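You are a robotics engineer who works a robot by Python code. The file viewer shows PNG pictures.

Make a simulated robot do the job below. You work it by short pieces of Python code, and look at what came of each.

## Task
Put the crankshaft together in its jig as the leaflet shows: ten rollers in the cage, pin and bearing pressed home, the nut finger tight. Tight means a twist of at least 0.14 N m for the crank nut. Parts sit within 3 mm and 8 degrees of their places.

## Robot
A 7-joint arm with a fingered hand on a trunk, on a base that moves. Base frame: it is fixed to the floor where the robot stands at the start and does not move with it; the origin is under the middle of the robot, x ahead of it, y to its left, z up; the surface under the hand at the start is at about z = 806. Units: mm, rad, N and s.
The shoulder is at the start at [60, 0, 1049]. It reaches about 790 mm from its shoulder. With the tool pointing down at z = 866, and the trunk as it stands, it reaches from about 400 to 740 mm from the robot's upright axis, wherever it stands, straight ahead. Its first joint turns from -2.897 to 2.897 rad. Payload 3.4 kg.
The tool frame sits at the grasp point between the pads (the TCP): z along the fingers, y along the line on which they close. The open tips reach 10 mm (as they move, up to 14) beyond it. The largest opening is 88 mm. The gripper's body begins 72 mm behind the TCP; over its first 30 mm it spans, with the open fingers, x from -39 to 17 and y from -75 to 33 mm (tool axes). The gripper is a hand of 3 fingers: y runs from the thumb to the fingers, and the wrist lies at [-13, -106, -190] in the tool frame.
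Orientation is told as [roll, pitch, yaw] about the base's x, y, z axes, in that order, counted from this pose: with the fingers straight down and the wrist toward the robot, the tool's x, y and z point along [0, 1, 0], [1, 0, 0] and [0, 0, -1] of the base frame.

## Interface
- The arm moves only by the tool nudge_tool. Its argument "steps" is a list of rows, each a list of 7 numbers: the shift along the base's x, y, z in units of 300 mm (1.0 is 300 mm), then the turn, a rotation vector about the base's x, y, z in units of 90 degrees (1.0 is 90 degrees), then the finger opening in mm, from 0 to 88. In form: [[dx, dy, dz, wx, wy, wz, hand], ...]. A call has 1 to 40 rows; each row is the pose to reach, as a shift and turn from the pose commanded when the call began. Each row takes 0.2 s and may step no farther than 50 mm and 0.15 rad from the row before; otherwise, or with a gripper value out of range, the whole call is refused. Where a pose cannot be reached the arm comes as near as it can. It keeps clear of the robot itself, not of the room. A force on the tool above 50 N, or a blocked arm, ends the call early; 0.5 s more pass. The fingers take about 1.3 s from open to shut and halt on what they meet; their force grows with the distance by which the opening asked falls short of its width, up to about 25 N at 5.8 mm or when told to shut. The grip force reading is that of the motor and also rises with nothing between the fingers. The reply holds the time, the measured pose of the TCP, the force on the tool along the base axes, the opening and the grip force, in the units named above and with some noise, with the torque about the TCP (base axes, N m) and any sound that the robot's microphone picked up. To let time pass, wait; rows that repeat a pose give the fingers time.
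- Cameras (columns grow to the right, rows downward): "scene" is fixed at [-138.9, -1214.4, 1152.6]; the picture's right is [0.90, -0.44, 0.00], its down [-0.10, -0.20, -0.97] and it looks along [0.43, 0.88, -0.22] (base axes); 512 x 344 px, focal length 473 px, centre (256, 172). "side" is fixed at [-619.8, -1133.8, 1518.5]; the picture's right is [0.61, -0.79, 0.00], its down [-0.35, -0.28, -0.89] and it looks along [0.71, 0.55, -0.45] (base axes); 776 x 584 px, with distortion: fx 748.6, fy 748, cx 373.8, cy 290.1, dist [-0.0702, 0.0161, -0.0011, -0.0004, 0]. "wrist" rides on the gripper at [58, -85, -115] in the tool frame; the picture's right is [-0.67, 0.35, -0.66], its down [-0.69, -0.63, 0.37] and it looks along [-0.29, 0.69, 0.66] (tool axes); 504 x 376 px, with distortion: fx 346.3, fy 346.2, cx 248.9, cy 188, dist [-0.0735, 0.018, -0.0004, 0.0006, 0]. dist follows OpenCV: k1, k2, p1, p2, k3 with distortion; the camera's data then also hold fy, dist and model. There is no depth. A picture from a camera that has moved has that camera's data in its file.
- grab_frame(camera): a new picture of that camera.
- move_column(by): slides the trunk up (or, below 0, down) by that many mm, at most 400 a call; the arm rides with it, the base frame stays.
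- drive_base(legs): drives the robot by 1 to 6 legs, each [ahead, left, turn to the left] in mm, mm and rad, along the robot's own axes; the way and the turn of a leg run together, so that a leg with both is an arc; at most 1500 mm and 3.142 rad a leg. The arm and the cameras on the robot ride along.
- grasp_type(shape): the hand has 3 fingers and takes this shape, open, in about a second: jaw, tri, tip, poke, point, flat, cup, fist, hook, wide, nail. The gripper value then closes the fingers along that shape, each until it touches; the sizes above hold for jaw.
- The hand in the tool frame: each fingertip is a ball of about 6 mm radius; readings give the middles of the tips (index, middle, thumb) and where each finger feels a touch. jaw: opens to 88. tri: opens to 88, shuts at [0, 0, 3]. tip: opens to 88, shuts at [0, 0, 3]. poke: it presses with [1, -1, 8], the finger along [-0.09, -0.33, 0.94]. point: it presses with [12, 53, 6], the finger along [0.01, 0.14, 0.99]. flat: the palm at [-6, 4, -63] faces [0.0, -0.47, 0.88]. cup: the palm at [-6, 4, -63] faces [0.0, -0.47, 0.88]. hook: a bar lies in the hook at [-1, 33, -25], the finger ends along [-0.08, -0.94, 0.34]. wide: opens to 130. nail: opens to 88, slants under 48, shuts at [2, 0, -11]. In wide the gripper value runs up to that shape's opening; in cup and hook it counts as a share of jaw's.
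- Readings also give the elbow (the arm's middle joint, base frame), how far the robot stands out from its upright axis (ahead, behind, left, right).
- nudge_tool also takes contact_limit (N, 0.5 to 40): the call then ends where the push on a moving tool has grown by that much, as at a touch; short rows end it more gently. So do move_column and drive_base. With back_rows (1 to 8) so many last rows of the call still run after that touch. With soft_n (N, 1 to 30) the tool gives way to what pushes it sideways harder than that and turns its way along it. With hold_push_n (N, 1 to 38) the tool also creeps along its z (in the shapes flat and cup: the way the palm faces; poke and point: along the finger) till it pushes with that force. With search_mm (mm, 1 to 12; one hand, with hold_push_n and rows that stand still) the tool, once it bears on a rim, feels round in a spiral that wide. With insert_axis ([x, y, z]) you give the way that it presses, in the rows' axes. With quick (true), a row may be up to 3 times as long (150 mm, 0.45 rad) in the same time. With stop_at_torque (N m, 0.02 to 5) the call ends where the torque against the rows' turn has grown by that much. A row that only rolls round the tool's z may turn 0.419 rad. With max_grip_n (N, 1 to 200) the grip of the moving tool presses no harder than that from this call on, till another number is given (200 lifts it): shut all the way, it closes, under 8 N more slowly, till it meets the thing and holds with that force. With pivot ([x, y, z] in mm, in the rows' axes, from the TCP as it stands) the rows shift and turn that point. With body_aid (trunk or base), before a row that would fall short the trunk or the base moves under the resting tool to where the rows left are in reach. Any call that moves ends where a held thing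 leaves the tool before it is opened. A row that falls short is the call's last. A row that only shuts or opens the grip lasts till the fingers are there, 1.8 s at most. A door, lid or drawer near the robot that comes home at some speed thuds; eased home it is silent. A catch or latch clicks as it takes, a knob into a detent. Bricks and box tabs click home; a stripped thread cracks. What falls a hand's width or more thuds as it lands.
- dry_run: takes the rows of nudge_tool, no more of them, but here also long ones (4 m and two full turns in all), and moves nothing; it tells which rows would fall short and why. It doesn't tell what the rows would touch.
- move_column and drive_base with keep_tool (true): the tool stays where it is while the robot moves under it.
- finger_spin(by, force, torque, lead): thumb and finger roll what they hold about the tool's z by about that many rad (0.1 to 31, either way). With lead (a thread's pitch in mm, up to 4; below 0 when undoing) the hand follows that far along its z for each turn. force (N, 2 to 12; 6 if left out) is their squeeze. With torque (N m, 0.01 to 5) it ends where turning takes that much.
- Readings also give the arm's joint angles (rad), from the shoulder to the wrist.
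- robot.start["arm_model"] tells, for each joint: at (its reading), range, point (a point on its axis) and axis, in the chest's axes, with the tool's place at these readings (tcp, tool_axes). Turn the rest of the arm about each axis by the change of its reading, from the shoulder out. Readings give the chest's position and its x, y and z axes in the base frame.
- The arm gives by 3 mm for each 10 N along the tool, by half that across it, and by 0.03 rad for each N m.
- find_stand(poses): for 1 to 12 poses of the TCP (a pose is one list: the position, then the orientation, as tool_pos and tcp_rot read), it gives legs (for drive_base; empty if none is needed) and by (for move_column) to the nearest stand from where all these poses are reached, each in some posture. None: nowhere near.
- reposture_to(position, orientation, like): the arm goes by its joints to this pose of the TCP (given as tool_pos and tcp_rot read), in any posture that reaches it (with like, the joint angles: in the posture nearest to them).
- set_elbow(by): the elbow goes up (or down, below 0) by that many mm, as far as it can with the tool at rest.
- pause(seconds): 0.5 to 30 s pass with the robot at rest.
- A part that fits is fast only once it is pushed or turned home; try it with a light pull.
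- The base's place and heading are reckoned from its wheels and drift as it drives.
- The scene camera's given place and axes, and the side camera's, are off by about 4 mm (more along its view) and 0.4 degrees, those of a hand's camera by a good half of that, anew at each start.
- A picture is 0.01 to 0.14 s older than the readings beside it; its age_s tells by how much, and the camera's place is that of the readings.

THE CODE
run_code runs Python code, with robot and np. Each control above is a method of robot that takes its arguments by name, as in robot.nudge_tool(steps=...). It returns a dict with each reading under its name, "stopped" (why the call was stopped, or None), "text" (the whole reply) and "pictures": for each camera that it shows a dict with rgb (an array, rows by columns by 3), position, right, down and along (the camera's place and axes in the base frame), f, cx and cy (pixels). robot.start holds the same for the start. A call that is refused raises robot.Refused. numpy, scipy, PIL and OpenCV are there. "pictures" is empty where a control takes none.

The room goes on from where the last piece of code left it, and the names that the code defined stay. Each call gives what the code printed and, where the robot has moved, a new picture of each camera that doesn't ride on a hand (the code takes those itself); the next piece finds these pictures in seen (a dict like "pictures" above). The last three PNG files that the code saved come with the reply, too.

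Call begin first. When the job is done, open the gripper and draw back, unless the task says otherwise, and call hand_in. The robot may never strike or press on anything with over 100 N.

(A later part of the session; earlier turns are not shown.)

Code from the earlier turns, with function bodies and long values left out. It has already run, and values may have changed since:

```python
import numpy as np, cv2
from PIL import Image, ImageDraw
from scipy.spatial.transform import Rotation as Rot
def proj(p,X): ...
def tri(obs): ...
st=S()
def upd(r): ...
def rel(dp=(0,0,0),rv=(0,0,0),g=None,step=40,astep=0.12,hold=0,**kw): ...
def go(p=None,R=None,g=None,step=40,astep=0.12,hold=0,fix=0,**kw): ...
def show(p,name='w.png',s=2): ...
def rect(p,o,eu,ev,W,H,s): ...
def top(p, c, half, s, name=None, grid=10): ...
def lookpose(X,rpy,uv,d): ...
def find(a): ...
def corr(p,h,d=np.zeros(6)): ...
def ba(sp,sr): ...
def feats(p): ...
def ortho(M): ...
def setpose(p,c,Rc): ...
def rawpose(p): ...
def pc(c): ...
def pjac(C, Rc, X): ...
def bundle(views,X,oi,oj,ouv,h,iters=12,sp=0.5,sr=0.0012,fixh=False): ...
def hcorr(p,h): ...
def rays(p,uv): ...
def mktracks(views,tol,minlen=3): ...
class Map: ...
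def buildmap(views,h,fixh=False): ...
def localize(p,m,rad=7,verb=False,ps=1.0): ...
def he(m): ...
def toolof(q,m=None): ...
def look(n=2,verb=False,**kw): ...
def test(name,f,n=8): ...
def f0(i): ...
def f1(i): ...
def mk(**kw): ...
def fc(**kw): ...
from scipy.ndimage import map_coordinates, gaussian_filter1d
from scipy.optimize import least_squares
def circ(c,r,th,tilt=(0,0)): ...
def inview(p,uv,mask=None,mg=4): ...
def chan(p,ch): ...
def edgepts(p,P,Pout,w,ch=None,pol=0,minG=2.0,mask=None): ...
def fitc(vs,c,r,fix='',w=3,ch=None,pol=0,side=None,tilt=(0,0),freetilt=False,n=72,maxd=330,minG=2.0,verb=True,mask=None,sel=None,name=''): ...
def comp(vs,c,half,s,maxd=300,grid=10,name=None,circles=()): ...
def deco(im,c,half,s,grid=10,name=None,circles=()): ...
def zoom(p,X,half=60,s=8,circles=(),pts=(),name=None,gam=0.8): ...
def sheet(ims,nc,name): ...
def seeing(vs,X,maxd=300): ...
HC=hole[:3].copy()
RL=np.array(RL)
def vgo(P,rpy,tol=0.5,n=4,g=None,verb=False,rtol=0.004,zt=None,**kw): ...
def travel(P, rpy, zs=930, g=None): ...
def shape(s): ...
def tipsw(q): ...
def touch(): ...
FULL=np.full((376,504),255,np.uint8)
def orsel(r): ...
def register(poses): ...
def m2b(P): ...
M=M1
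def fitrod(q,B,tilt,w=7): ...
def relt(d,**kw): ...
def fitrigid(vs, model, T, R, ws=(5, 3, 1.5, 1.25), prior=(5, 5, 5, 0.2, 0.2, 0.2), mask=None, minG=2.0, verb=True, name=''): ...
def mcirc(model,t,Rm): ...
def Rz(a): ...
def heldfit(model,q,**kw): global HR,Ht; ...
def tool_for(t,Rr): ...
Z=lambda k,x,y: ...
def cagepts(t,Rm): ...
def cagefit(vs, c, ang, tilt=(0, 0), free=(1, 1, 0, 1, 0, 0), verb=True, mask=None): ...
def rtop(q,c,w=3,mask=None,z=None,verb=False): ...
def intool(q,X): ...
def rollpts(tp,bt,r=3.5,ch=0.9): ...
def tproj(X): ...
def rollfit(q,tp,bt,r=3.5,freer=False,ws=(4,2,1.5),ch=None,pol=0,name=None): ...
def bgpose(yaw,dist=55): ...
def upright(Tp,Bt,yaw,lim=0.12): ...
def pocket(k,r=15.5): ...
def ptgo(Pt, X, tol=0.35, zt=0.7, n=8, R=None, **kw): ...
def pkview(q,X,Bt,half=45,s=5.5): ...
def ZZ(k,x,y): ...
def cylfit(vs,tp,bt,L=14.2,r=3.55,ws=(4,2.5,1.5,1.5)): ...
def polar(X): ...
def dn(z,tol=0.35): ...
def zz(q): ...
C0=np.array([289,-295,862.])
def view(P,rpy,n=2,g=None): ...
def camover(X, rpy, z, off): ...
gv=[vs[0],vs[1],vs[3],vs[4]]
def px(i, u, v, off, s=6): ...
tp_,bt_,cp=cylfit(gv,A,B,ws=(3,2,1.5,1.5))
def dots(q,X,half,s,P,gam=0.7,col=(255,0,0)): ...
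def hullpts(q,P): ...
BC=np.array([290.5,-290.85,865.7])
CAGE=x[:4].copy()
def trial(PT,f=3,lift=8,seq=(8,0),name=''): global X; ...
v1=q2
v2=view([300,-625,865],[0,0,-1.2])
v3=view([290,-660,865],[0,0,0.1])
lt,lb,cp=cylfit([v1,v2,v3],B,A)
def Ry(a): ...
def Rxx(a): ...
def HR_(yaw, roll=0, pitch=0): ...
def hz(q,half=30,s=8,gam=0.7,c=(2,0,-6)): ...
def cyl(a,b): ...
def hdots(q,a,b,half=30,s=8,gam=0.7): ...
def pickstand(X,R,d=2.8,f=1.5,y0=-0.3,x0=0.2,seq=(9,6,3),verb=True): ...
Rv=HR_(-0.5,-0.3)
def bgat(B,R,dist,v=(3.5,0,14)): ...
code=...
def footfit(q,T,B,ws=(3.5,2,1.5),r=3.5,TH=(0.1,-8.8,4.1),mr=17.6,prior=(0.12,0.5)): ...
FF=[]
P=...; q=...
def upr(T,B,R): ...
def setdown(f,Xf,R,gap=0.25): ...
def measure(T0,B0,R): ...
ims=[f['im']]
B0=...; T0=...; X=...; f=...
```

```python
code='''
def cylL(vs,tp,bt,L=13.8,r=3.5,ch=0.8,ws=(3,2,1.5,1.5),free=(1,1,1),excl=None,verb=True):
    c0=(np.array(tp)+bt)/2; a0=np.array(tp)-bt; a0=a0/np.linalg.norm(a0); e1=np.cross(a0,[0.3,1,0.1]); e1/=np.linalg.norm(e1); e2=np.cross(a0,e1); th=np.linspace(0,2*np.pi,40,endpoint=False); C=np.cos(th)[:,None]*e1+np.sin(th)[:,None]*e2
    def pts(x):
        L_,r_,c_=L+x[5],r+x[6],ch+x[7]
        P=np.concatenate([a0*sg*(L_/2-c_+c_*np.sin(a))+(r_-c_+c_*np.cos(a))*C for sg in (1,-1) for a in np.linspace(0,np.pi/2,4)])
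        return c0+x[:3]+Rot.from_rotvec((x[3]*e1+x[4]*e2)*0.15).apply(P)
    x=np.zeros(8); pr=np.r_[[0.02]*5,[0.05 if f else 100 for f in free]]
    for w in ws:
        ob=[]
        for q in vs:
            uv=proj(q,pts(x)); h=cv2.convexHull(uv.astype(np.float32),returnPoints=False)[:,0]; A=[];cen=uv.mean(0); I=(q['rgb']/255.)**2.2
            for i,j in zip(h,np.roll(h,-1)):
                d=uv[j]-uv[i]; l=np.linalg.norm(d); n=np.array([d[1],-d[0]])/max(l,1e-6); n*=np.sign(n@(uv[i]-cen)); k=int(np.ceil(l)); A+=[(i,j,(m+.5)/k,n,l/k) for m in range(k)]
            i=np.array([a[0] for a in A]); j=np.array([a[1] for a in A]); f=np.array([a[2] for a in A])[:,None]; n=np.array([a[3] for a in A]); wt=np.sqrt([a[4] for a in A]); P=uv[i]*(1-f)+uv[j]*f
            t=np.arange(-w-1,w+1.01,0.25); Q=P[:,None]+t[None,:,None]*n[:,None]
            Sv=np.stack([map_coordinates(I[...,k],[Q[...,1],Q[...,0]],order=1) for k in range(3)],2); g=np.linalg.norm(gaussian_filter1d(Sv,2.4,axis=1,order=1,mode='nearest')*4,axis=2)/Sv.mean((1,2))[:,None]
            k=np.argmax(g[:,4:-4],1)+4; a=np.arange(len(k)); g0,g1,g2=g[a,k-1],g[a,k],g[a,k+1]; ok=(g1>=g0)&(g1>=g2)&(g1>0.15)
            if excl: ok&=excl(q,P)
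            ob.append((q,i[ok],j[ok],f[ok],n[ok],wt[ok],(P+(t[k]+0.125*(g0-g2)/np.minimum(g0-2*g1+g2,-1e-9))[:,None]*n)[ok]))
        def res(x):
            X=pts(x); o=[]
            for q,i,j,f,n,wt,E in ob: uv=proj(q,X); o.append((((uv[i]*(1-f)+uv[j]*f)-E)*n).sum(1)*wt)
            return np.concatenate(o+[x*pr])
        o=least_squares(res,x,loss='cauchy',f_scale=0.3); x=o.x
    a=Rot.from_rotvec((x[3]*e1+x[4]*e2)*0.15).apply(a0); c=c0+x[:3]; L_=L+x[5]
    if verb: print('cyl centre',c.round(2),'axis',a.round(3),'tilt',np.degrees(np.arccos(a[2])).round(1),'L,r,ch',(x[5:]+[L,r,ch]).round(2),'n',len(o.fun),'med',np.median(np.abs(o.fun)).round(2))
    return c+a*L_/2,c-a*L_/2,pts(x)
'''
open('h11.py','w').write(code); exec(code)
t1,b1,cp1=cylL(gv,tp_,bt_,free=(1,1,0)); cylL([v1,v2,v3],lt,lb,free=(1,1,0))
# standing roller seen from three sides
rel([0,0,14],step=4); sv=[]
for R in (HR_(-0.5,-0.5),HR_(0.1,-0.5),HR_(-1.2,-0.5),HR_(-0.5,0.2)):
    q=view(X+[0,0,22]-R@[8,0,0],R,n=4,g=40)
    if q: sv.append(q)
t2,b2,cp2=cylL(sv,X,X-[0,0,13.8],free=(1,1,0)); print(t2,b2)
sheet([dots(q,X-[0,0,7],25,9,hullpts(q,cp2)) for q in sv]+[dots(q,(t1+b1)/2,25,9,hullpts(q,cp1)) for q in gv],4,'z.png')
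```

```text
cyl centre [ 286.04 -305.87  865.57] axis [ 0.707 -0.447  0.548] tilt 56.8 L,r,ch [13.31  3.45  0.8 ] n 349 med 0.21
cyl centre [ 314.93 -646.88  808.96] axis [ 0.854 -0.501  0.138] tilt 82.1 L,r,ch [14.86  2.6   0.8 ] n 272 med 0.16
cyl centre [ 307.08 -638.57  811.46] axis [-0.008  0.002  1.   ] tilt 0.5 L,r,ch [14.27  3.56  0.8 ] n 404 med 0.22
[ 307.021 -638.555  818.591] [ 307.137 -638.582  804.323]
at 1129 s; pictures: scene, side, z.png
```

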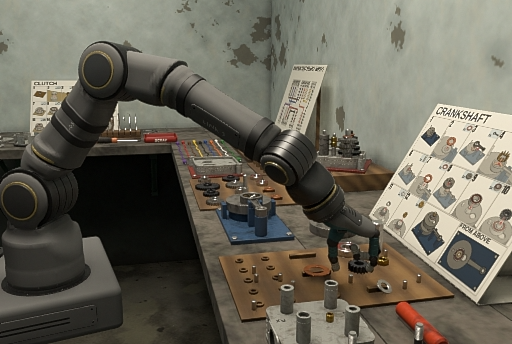

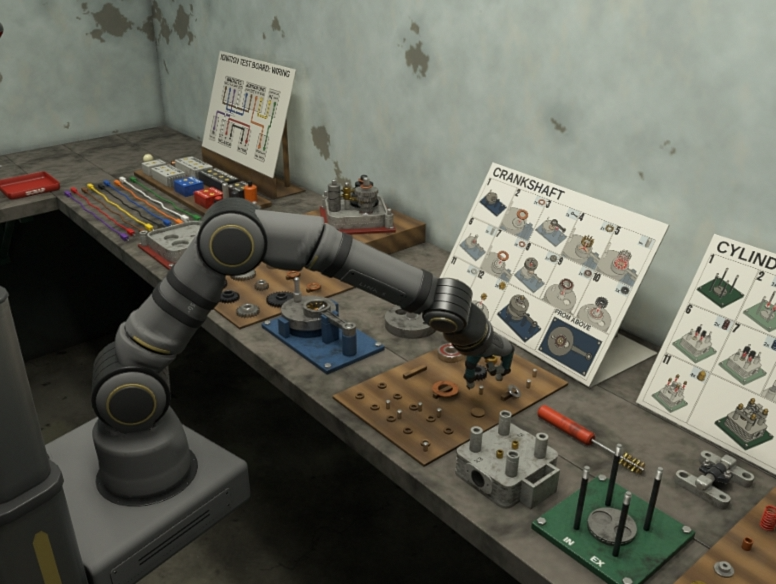

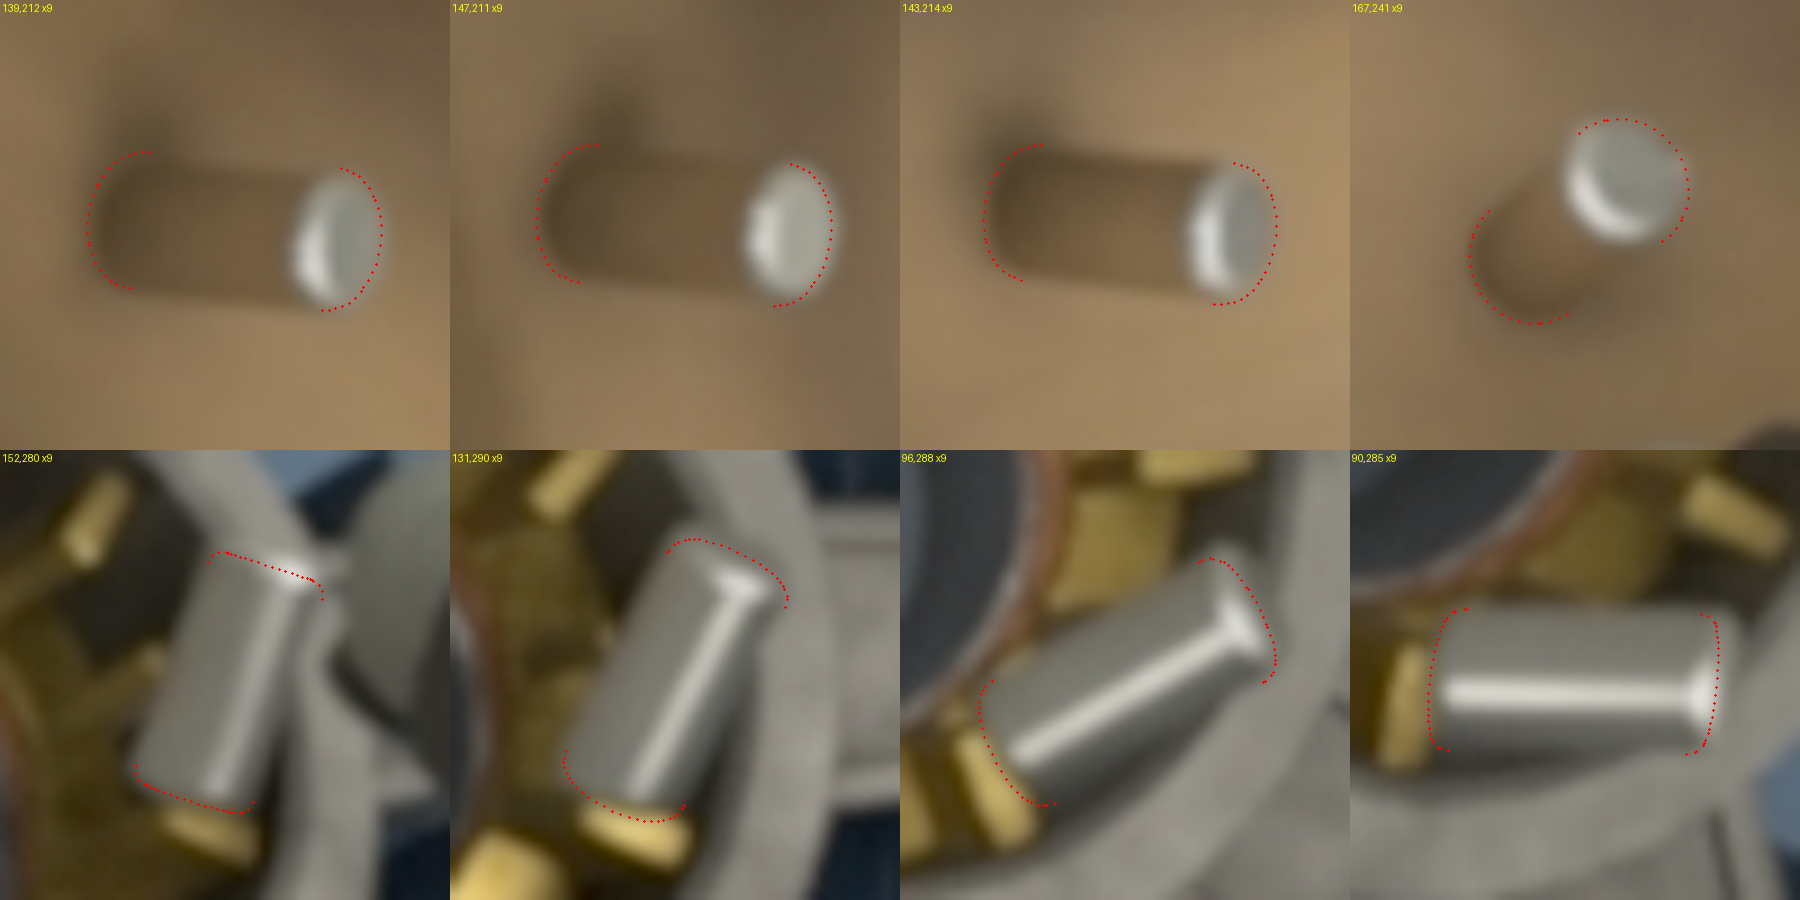

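```python
RL[6]=np.array([307.08,-638.57,818.4])
rel([0,0,30],g=18,step=15)
travel([285,-330,930],HR_(0,0),zs=930,g=18)
nv=[]
for P,R in (([290,-305,915],HR_(0.5,0.1,0.1)),([287,-306,910],HR_(0.99,0.25,0.26)),([300,-312,905],HR_(0.99,0.0,0.26))):
    q=view(P,R,n=3)
    if q: nv.append(q); print(q['n'],q['sd'].round(2),q['dv'].round(2),st.r['joint angles'],st.r['elbow'])
sheet([zoom(q,C0,50,6,gam=0.7) for q in nv],3,'z.png'); show(nv[1])
```

```text
120 [0.05 0.05 0.13] [ 0.1  -0.11 -0.18] [0.126, 0.115, -0.01, 1.801, 0.508, 0.874, -0.862] [-74.9, -336.0, 1187.2]
60 [0.08 0.09 0.25] [-0.01 -0.28 -0.64] [0.152, 0.429, 0.031, 1.388, 0.445, 1.363, -1.101] [1.9, -350.9, 1155.6]
71 [0.06 0.07 0.18] [-0.85  0.76 -0.94] [0.115, 0.314, 0.033, 1.538, 0.365, 1.126, -1.203] [-23.8, -338.1, 1168.8]
at 1139 s; pictures: scene, side, z.png, w.png
```

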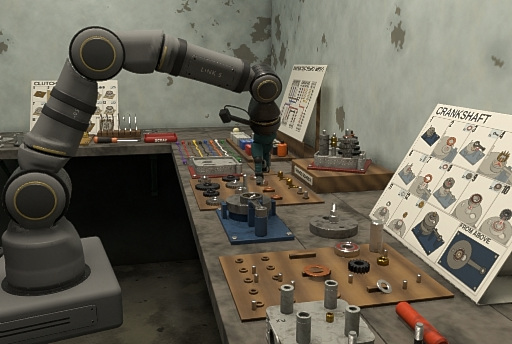

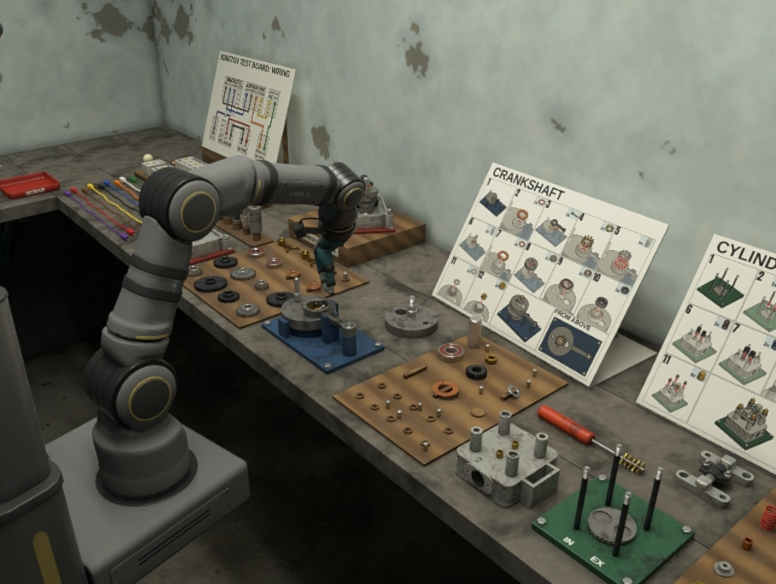

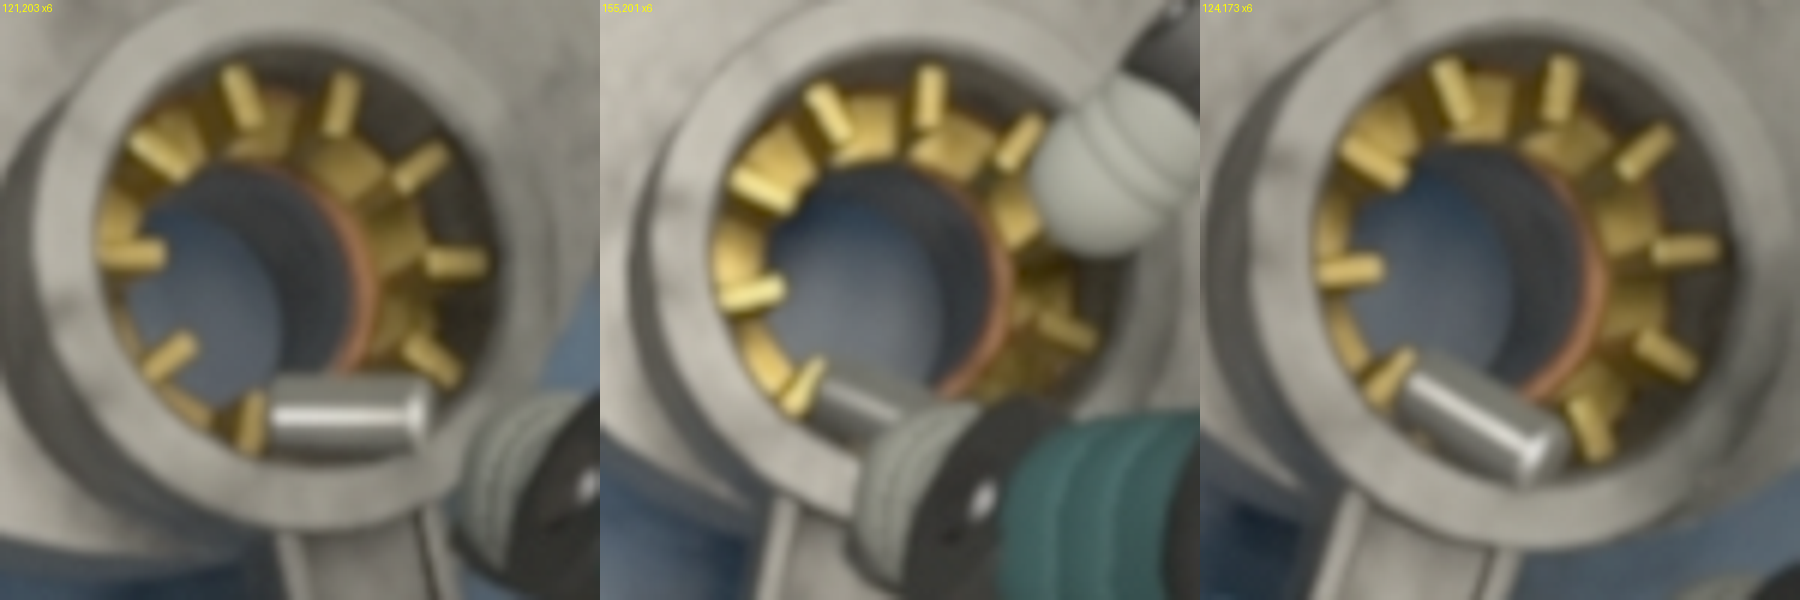

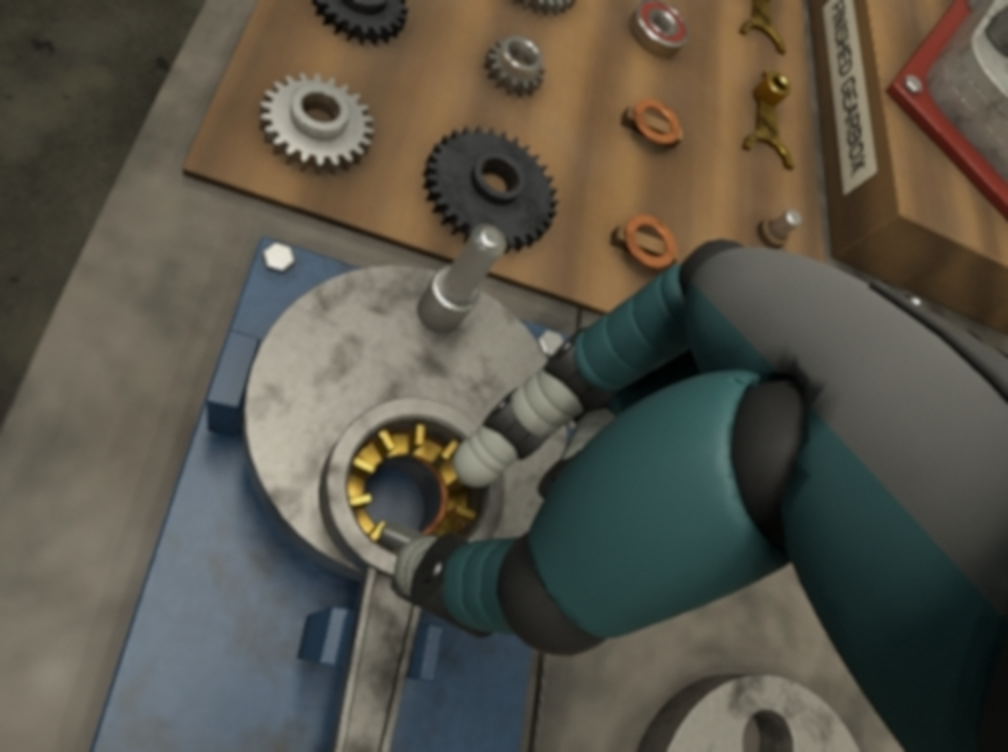

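```python
av=gv+[nv[0],nv[2]]
ta,ba,cpa=cylfit(av,tp_,bt_,L=14.0,r=3.5,ws=(2,1.5,1.25)); tb,bb,cpb=cylL(av,ta,ba,L=14.0,r=3.5,free=(0,0,0),ws=(1.5,1.25,1.25))
tp_=(ta+tb)/2; bt_=(ba+bb)/2; a_=(tp_-bt_)/np.linalg.norm(tp_-bt_); print(tp_,bt_,a_)
x=cagefit(av,CAGE[:3],CAGE[3],mask=FULL); CAGE=x[:4].copy()
nin=np.cross([0,0,1.],a_); nin/=np.linalg.norm(nin); mup=np.cross(a_,nin); print(nin,mup)
for s_ in (2.5,3,3.5):
    A_=tp_-s_*a_
    for zt in (872.6,873.1):
        b1=np.arcsin((zt-A_[2])/(9.8*mup[2])); TH=A_+9.8*(-np.cos(b1)*nin+np.sin(b1)*mup)
        for b2 in (-0.1,0,0.1):
            IX=A_+8.8*(np.cos(b2)*nin+np.sin(b2)*mup); e=(IX-TH)/np.linalg.norm(IX-TH)
            aw=CAGE[3]+np.radians(18+36*np.arange(10)); W=np.array([[CAGE[0]+r*np.cos(a),CAGE[1]+r*np.sin(a),862.1] for a in aw for r in np.linspace(12.8,18.8,7)])
            print(s_,zt,'b1',np.degrees(b1).round(0),'b2',np.degrees(b2).round(0),'TH r',np.linalg.norm(TH[:2]-BC[:2]).round(1),'IX',IX.round(1),'wall clr',(np.linalg.norm(W-IX,axis=1).min()-5.6).round(1),'pitch',np.degrees(np.arcsin(-e[2])).round(0),'yaw',np.arctan2(e[1],e[0]).round(2))
sheet([dots(q,(tp_+bt_)/2,25,9,hullpts(q,cyl(tp_,bt_))) for q in av],3,'z.png')
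```

```text
cyl centre [ 286.62 -306.07  865.61] axis [ 0.708 -0.456  0.54 ] tilt 57.3 n 407 med 0.25
cyl centre [ 286.27 -306.12  865.63] axis [ 0.711 -0.453  0.538] tilt 57.4 L,r,ch [14.   3.5  0.8] n 480 med 0.21
[ 291.407 -309.274  869.397] [ 281.479 -302.913  861.849] [ 0.709 -0.454  0.539]
cage c [ 290.18 -291.23  850.2 ] pocket angle -42.6 tilt [0. 0.] score 44.2
[ 0.54   0.842 -0.   ] [-0.454  0.291  0.842]
2.5 872.6 b1 33.0 b2 -6.0 TH r 23.9 IX [ 294.8 -301.   867.3] wall clr 0.0 pitch 17.0 yaw 0.8
2.5 872.6 b1 33.0 b2 0.0 TH r 23.9 IX [ 294.4 -300.7  868. ] wall clr 0.9 pitch 15.0 yaw 0.83
2.5 872.6 b1 33.0 b2 6.0 TH r 23.9 IX [ 294.  -300.5  868.8] wall clr 1.8 pitch 13.0 yaw 0.86
2.5 873.1 b1 38.0 b2 -6.0 TH r 23.4 IX [ 294.8 -301.   867.3] wall clr 0.0 pitch 19.0 yaw 0.78
2.5 873.1 b1 38.0 b2 0.0 TH r 23.4 IX [ 294.4 -300.7  868. ] wall clr 0.9 pitch 17.0 yaw 0.81
2.5 873.1 b1 38.0 b2 6.0 TH r 23.4 IX [ 294.  -300.5  868.8] wall clr 1.8 pitch 14.0 yaw 0.84
3 872.6 b1 36.0 b2 -6.0 TH r 23.5 IX [ 294.4 -300.8  867. ] wall clr -0.0 pitch 18.0 yaw 0.79
3 872.6 b1 36.0 b2 0.0 TH r 23.5 IX [ 294.  -300.5  867.8] wall clr 0.9 pitch 16.0 yaw 0.82
3 872.6 b1 36.0 b2 6.0 TH r 23.5 IX [ 293.6 -300.3  868.5] wall clr 1.7 pitch 14.0 yaw 0.85
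3 873.1 b1 40.0 b2 -6.0 TH r 23.0 IX [ 294.4 -300.8  867. ] wall clr -0.0 pitch 20.0 yaw 0.77
3 873.1 b1 40.0 b2 0.0 TH r 23.0 IX [ 294.  -300.5  867.8] wall clr 0.9 pitch 18.0 yaw 0.79
3 873.1 b1 40.0 b2 6.0 TH r 23.0 IX [ 293.6 -300.3  868.5] wall clr 1.7 pitch 16.0 yaw 0.82
3.5 872.6 b1 38.0 b2 -6.0 TH r 23.2 IX [ 294.  -300.6  866.8] wall clr -0.0 pitch 19.0 yaw 0.78
3.5 872.6 b1 38.0 b2 0.0 TH r 23.2 IX [ 293.7 -300.3  867.5] wall clr 0.8 pitch 17.0 yaw 0.81
3.5 872.6 b1 38.0 b2 6.0 TH r 23.2 IX [ 293.2 -300.1  868.2] wall clr 1.7 pitch 15.0 yaw 0.83
3.5 873.1 b1 43.0 b2 -6.0 TH r 22.6 IX [ 294.  -300.6  866.8] wall clr -0.0 pitch 21.0 yaw 0.75
3.5 873.1 b1 43.0 b2 0.0 TH r 22.6 IX [ 293.7 -300.3  867.5] wall clr 0.8 pitch 19.0 yaw 0.78
3.5 873.1 b1 43.0 b2 6.0 TH r 22.6 IX [ 293.2 -300.1  868.2] wall clr 1.7 pitch 17.0 yaw 0.81
at 1139 s; pictures: z.png
```

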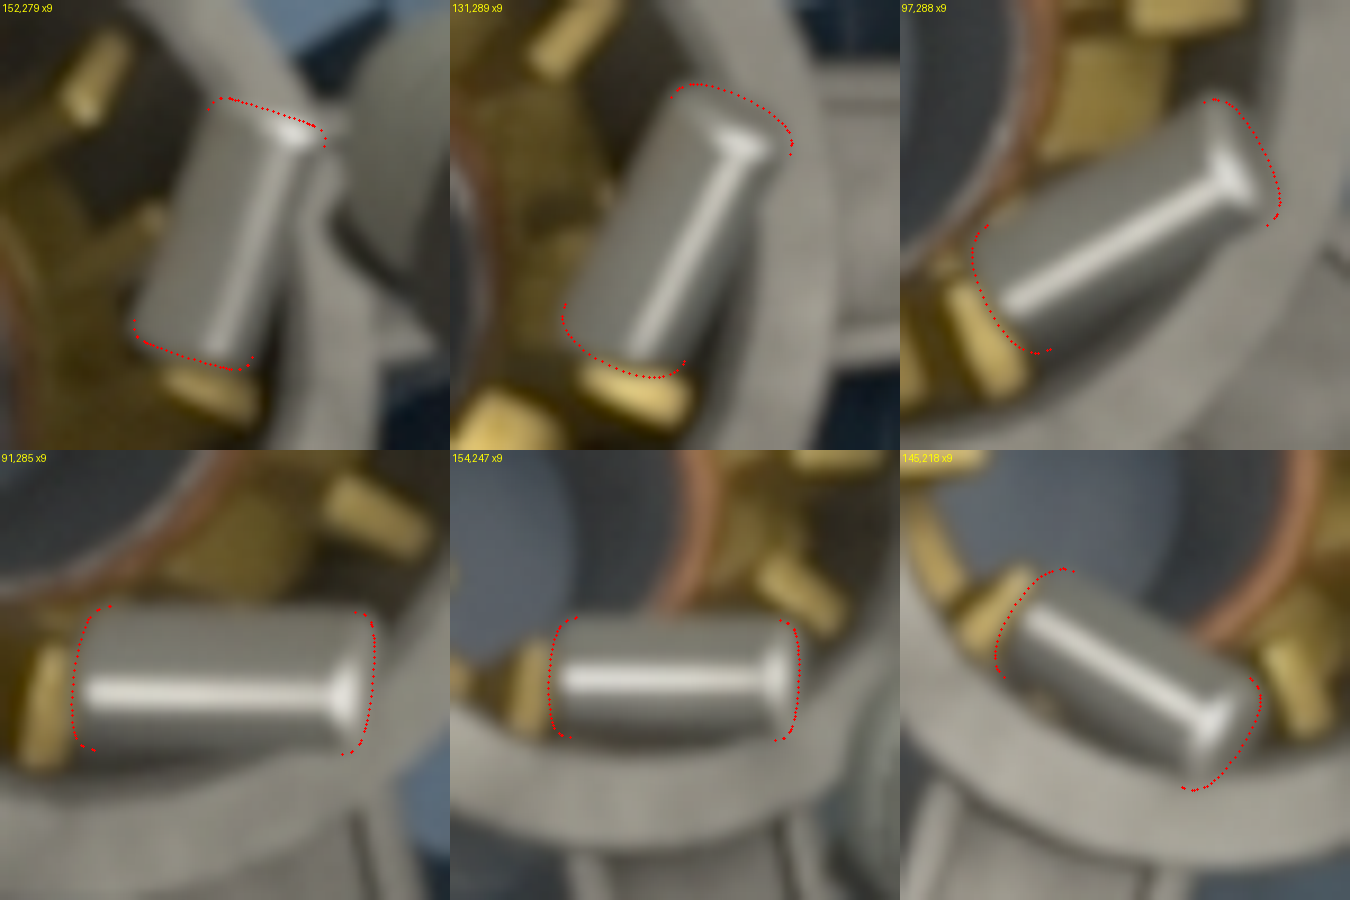

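```python
s_=2.8; A_=tp_-s_*a_; zt=872.65
b1=np.arcsin((zt-A_[2])/(9.5*mup[2])); b2=-0.03
TH=A_+9.5*(-np.cos(b1)*nin+np.sin(b1)*mup); IX=A_+8.5*(np.cos(b2)*nin+np.sin(b2)*mup); e=(IX-TH); Ld=np.linalg.norm(e); e/=Ld
Rx=HR_(np.arctan2(e[1],e[0]),0.1,np.arcsin(-e[2])); print(Rx[:,1],e,Ld,np.degrees(b1))
Tx=(TH+IX)/2-Rx@np.array([0.3,-0.3,4.1]); print(Tx,'roller in tool',Rx.T@(tp_-Tx),Rx.T@(bt_-Tx))
rel(g=15,hold=1); q=vgo(Tx+[0,0,25],Rx,tol=0.8)
def zz(q): return dots(q,(tp_+bt_)/2,32,8,hullpts(q,cyl(tp_,bt_)))
ims=[]
for z in (12,6,3):
    q=dn(z,0.5); ims.append(zz(q))
sheet(ims,3,'z.png')
```

```text
[ 0.663  0.691 -0.29 ] [ 0.663  0.691 -0.29 ] 17.178404566012482 36.53006975428036
[ 289.95 -306.29  873.95] roller in tool [-3.57   0.224  4.355] [ 7.152  0.224 13.357]
at [ 290.31 -306.14  899.81] rpy [0.096 0.298 0.811] err [-0.36 -0.15 -0.86] n 90 sd [0.05 0.05 0.17]
12 [ 0.51 -0.12 -0.34] None [0.096 0.299 0.808] [-0.5, 0.5, -0.2] [[0.4, 11.9, 4.3], [-7.0, -3.4, -40.5], [0.4, -13.8, 2.8]]
6 [-0.43  0.26  0.32] None [0.097 0.297 0.808] [0.5, 0.2, -0.4] [[0.4, 11.9, 4.3], [-7.0, -3.4, -40.5], [0.4, -13.8, 2.8]]
3 [ 0.18 -0.44  0.22] None [0.096 0.298 0.808] [0.1, -0.3, -0.2] [[0.4, 11.9, 4.3], [-7.0, -3.4, -40.5], [0.4, -13.8, 2.8]]
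at 1149 s; pictures: scene, side, z.png
```

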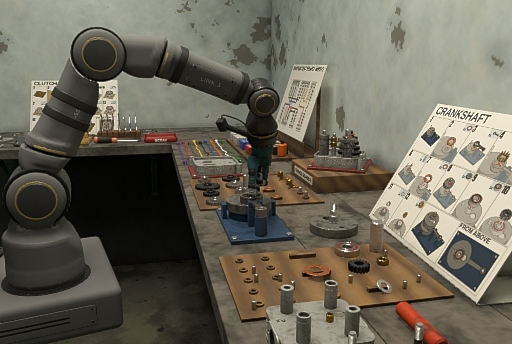

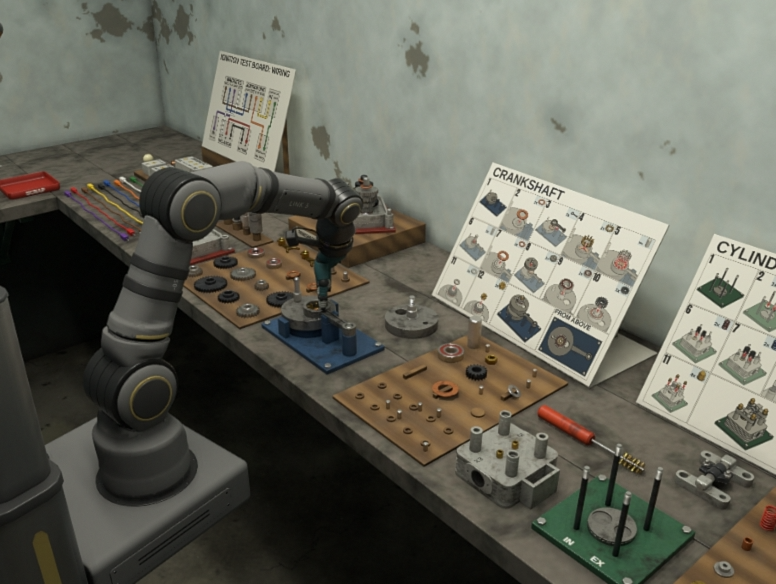

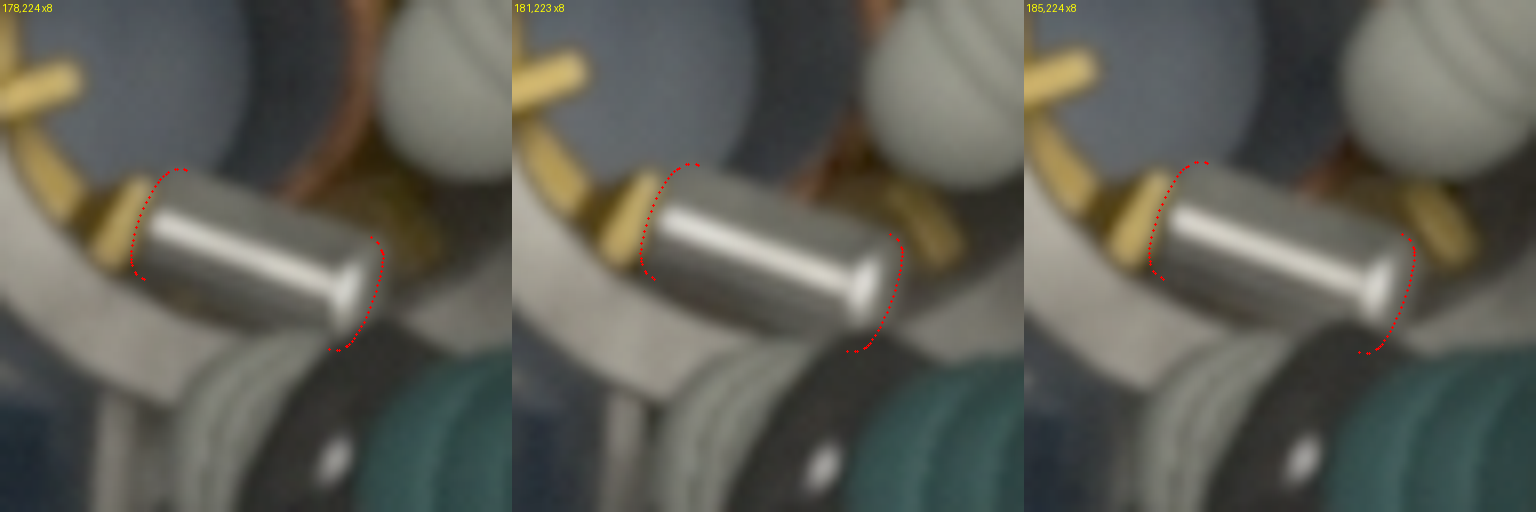

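```python
q,e,s=ptgo(np.zeros(3),Tx+[0,0,-0.1],tol=0.35,zt=0.3,n=12,contact_limit=2); print(e,s); touch(); ims=[zz(q)]
for g in (11,8,5):
    rel(g=g,hold=2,max_grip_n=1.5); q=look(n=2); print(g,(q['P']-Tx).round(2),st.r['finger_gap'],st.r['grip_force'],st.r.get('mean force')); touch(); ims.append(zz(q))
sheet(ims,2,'z.png')
```

```text
[-0.455  0.045 -0.092] stopped in row 1: the force on the tool changed by as much as was asked; the commanded pose now lies on the row's line, as far along as the tool got
    ['touch: [[-1.7, 17.7, 5.4], -, -]'] [[0.4, 11.9, 4.3], [-7.0, -3.4, -40.5], [0.4, -13.8, 2.8]]
11 [ 0.46 -0.06  0.13] 9.5 0.1 [0.07, -0.03, 0.52]
    [] [[0.0, 11.0, 4.8], [-7.0, -3.4, -40.5], [0.5, -12.7, 3.7]]
8 [ 0.43 -0.14  0.26] 6.3 0.0 [0.19, -0.19, 0.59]
    [] [[1.2, 9.6, 3.4], [-7.0, -3.4, -40.5], [0.0, -11.0, 3.4]]
5 [ 0.47 -0.07  0.11] 4.4 0.0 [0.23, 0.3, 0.67]
    ['touch: [[-1.4, 9.3, 9.0], -, -]'] [[0.7, 8.5, 4.8], [-7.0, -3.4, -40.5], [0.9, -9.8, 3.0]]
at 1157 s; pictures: scene, side, z.png
```

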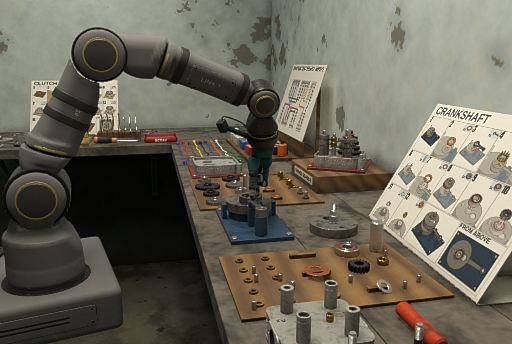

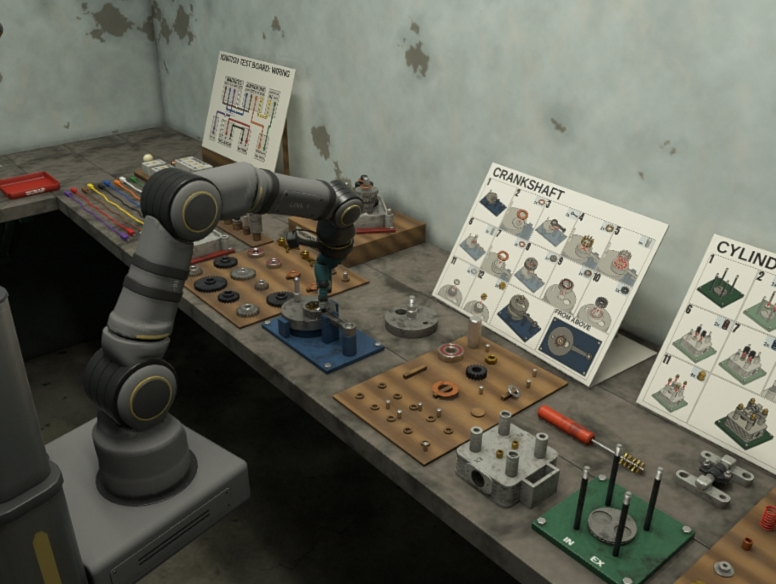

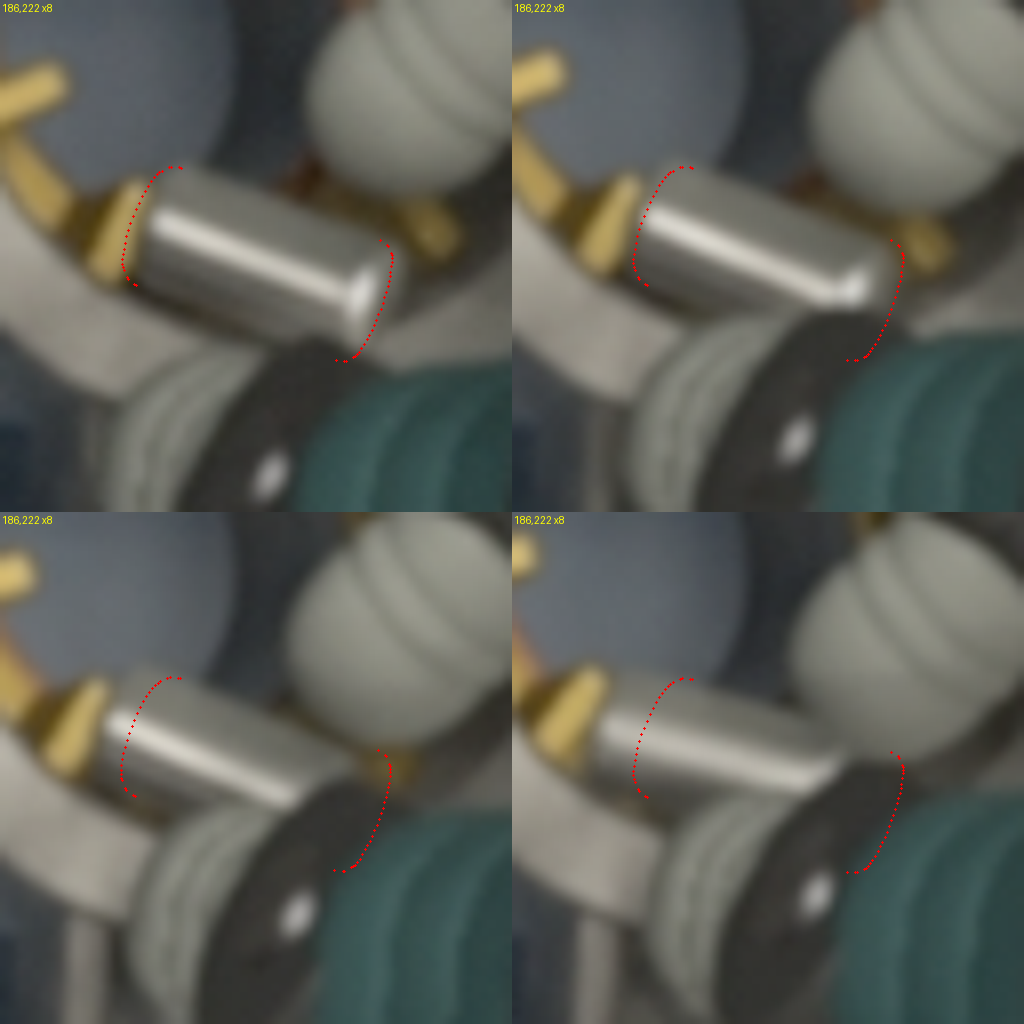

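```python
rel([0,0,2],step=1,hold=1); q=look(n=1); ims=[zz(q)]; rel(g=15,hold=2); rel([0,0,6],step=2,hold=1); q1=look(n=3); ims.append(zz(q1))
rel([0,0,20],step=5)
nv=[q1]
for P,R in (([300,-312,905],HR_(0.99,0.0,0.26)),([300,-310,912],HR_(0.3,0.1,0.1)),([300,-325,912],HR_(-0.9,0,0)),([290,-300,912],HR_(-0.9,-0.2,-0.2))):
    q=view(P,R,n=3,g=30)
    if q: nv.append(q); ims.append(zz(q))
sheet(ims,3,'z.png')
```

```text
at 1172 s; pictures: scene, side, z.png
```

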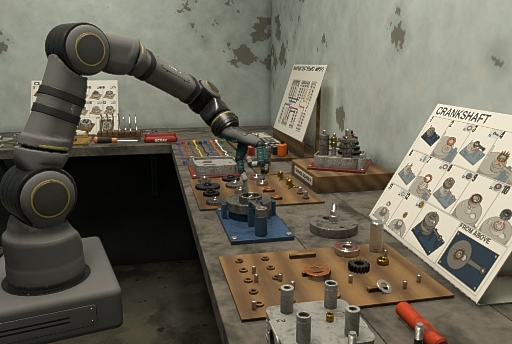

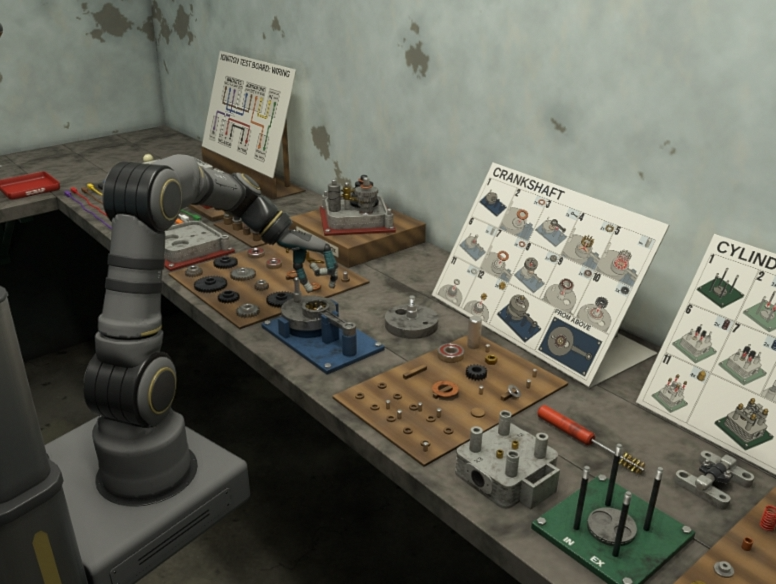

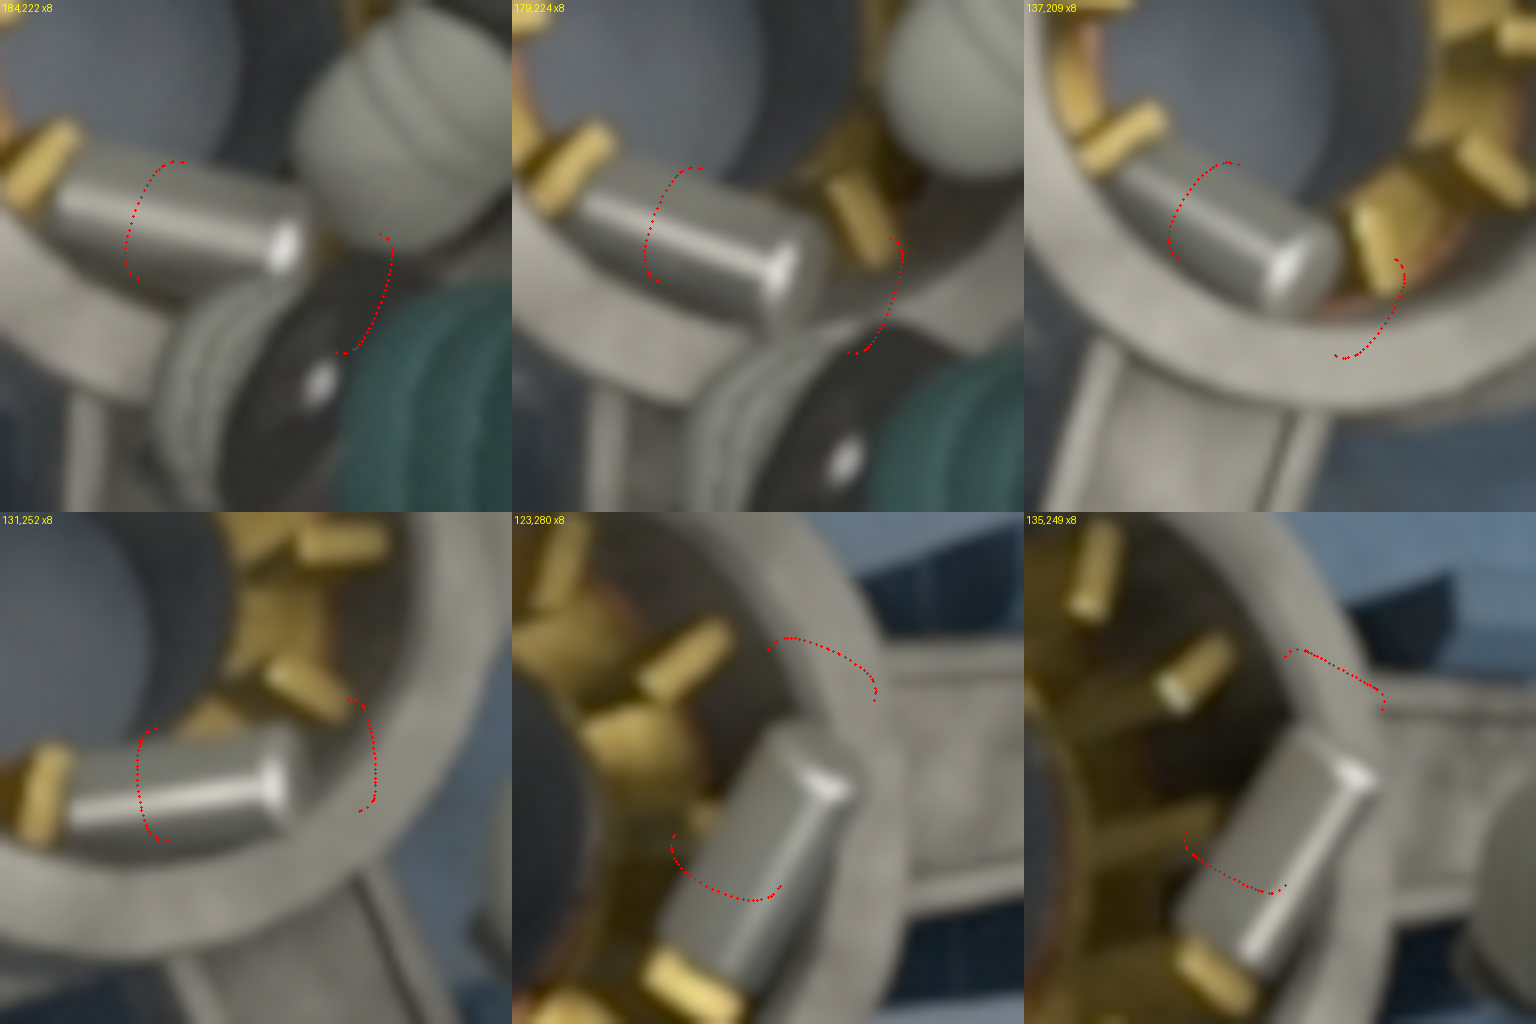

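```python
code='''
def cagesearch(vs,c,mask=FULL,z=850.2,verb=True):
    # coarse grid, then refine; yellowness channel
    a=np.radians(18+36*np.arange(10))[:,None]; rr=np.linspace(13.8,17.8,4)[None,:]
    def P(off): return np.stack([rr*np.cos(a)-off*np.sin(a),rr*np.sin(a)+off*np.cos(a),0*a*rr+11.9],2).reshape(-1,3)
    L=np.vstack([P(0),P(1.9),P(-1.9)]); Is=[cv2.GaussianBlur(p['rgb'].astype(np.float32)@np.array([.3,1,-.6],np.float32),(0,0),0.6) for p in vs]; best=[]
    for an in np.radians(np.arange(-49,-13,3.)):
        LR=L@Rz(an).T
        for dx in np.arange(-2,2.1,0.8):
            for dy in np.arange(-2,2.1,0.8):
                X=LR+[c[0]+dx,c[1]+dy,z]; s=0
                for p,I in zip(vs,Is):
                    u=proj(p,X); v=map_coordinates(I,[u[:,1],u[:,0]],order=1,mode='nearest').reshape(3,-1); s+=(np.tanh((v[0]-0.5*(v[1]+v[2]))/25)*inview(p,u[:40],mask)).sum()
                best.append((s,c[0]+dx,c[1]+dy,an))
    b=max(best); return cagefit(vs,np.array([b[1],b[2],z]),b[3],mask=mask,verb=verb)[:4]
'''
open('h12.py','w').write(code); exec(code)
av=nv[1:]
CAGE=cagesearch(av,HC); b=fitc(av,BC,25.25,fix='zr',mask=FULL,name='outer'); BC=b[:3].copy()
Rc=Rz(np.radians(-16)); c_=np.array([290.2,-291.2,0]); t0=c_+Rc@(tp_-c_); b0=c_+Rc@(bt_-c_)
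A,e=tri([(av[0],137+(1295-1024)/8,209+262/8),(av[1],131+283/8,252+(778-512)/8),(av[2],123+(815-512)/8,280+(765-512)/8),(av[3],135+(1335-1024)/8,249+(757-512)/8)]); print(A,e,t0,b0)
ta,ba,cpa=cylfit(av,A,b0+(A-t0),L=14.0,r=3.5,ws=(4,2.5,1.5,1.25)); tb,bb,cpb=cylL(av,ta,ba,L=14.0,r=3.5,free=(0,0,0),ws=(1.5,1.25,1.25))
tp_=(ta+tb)/2; bt_=(ba+bb)/2; a_=(tp_-bt_)/np.linalg.norm(tp_-bt_); print(tp_,bt_,a_)
sheet([dots(q,(tp_+bt_)/2,30,8,np.vstack([hullpts(q,cyl(tp_,bt_)),cagepts(CAGE[:3],Rz(CAGE[3]))])) for q in av],2,'z.png')
```

```text
cage c [ 288.26 -289.57  850.2 ] pocket angle -14.8 tilt [0. 0.] score 43.7
outer c [ 288.76 -289.85  865.7 ] r 25.25  views 4 n 267 med 0.29
[ 285.894 -307.014  869.374] [array([-0.1,  0.5]), array([-0.6, -0.5]), array([ 0.2, -0.5]), array([0.2, 0.2])] [ 286.378 -308.906  869.397] [ 278.588 -300.055  861.849]
cyl centre [ 282.35 -301.79  866.16] axis [ 0.676 -0.451  0.583] tilt 54.3 n 214 med 0.21
cyl centre [ 282.37 -301.64  866.13] axis [ 0.674 -0.448  0.588] tilt 54.0 L,r,ch [14.   3.5  0.8] n 288 med 0.23
[ 287.079 -304.863  870.242] [ 277.635 -298.57   862.044] [ 0.675 -0.45   0.586]
at 1172 s; pictures: z.png
```

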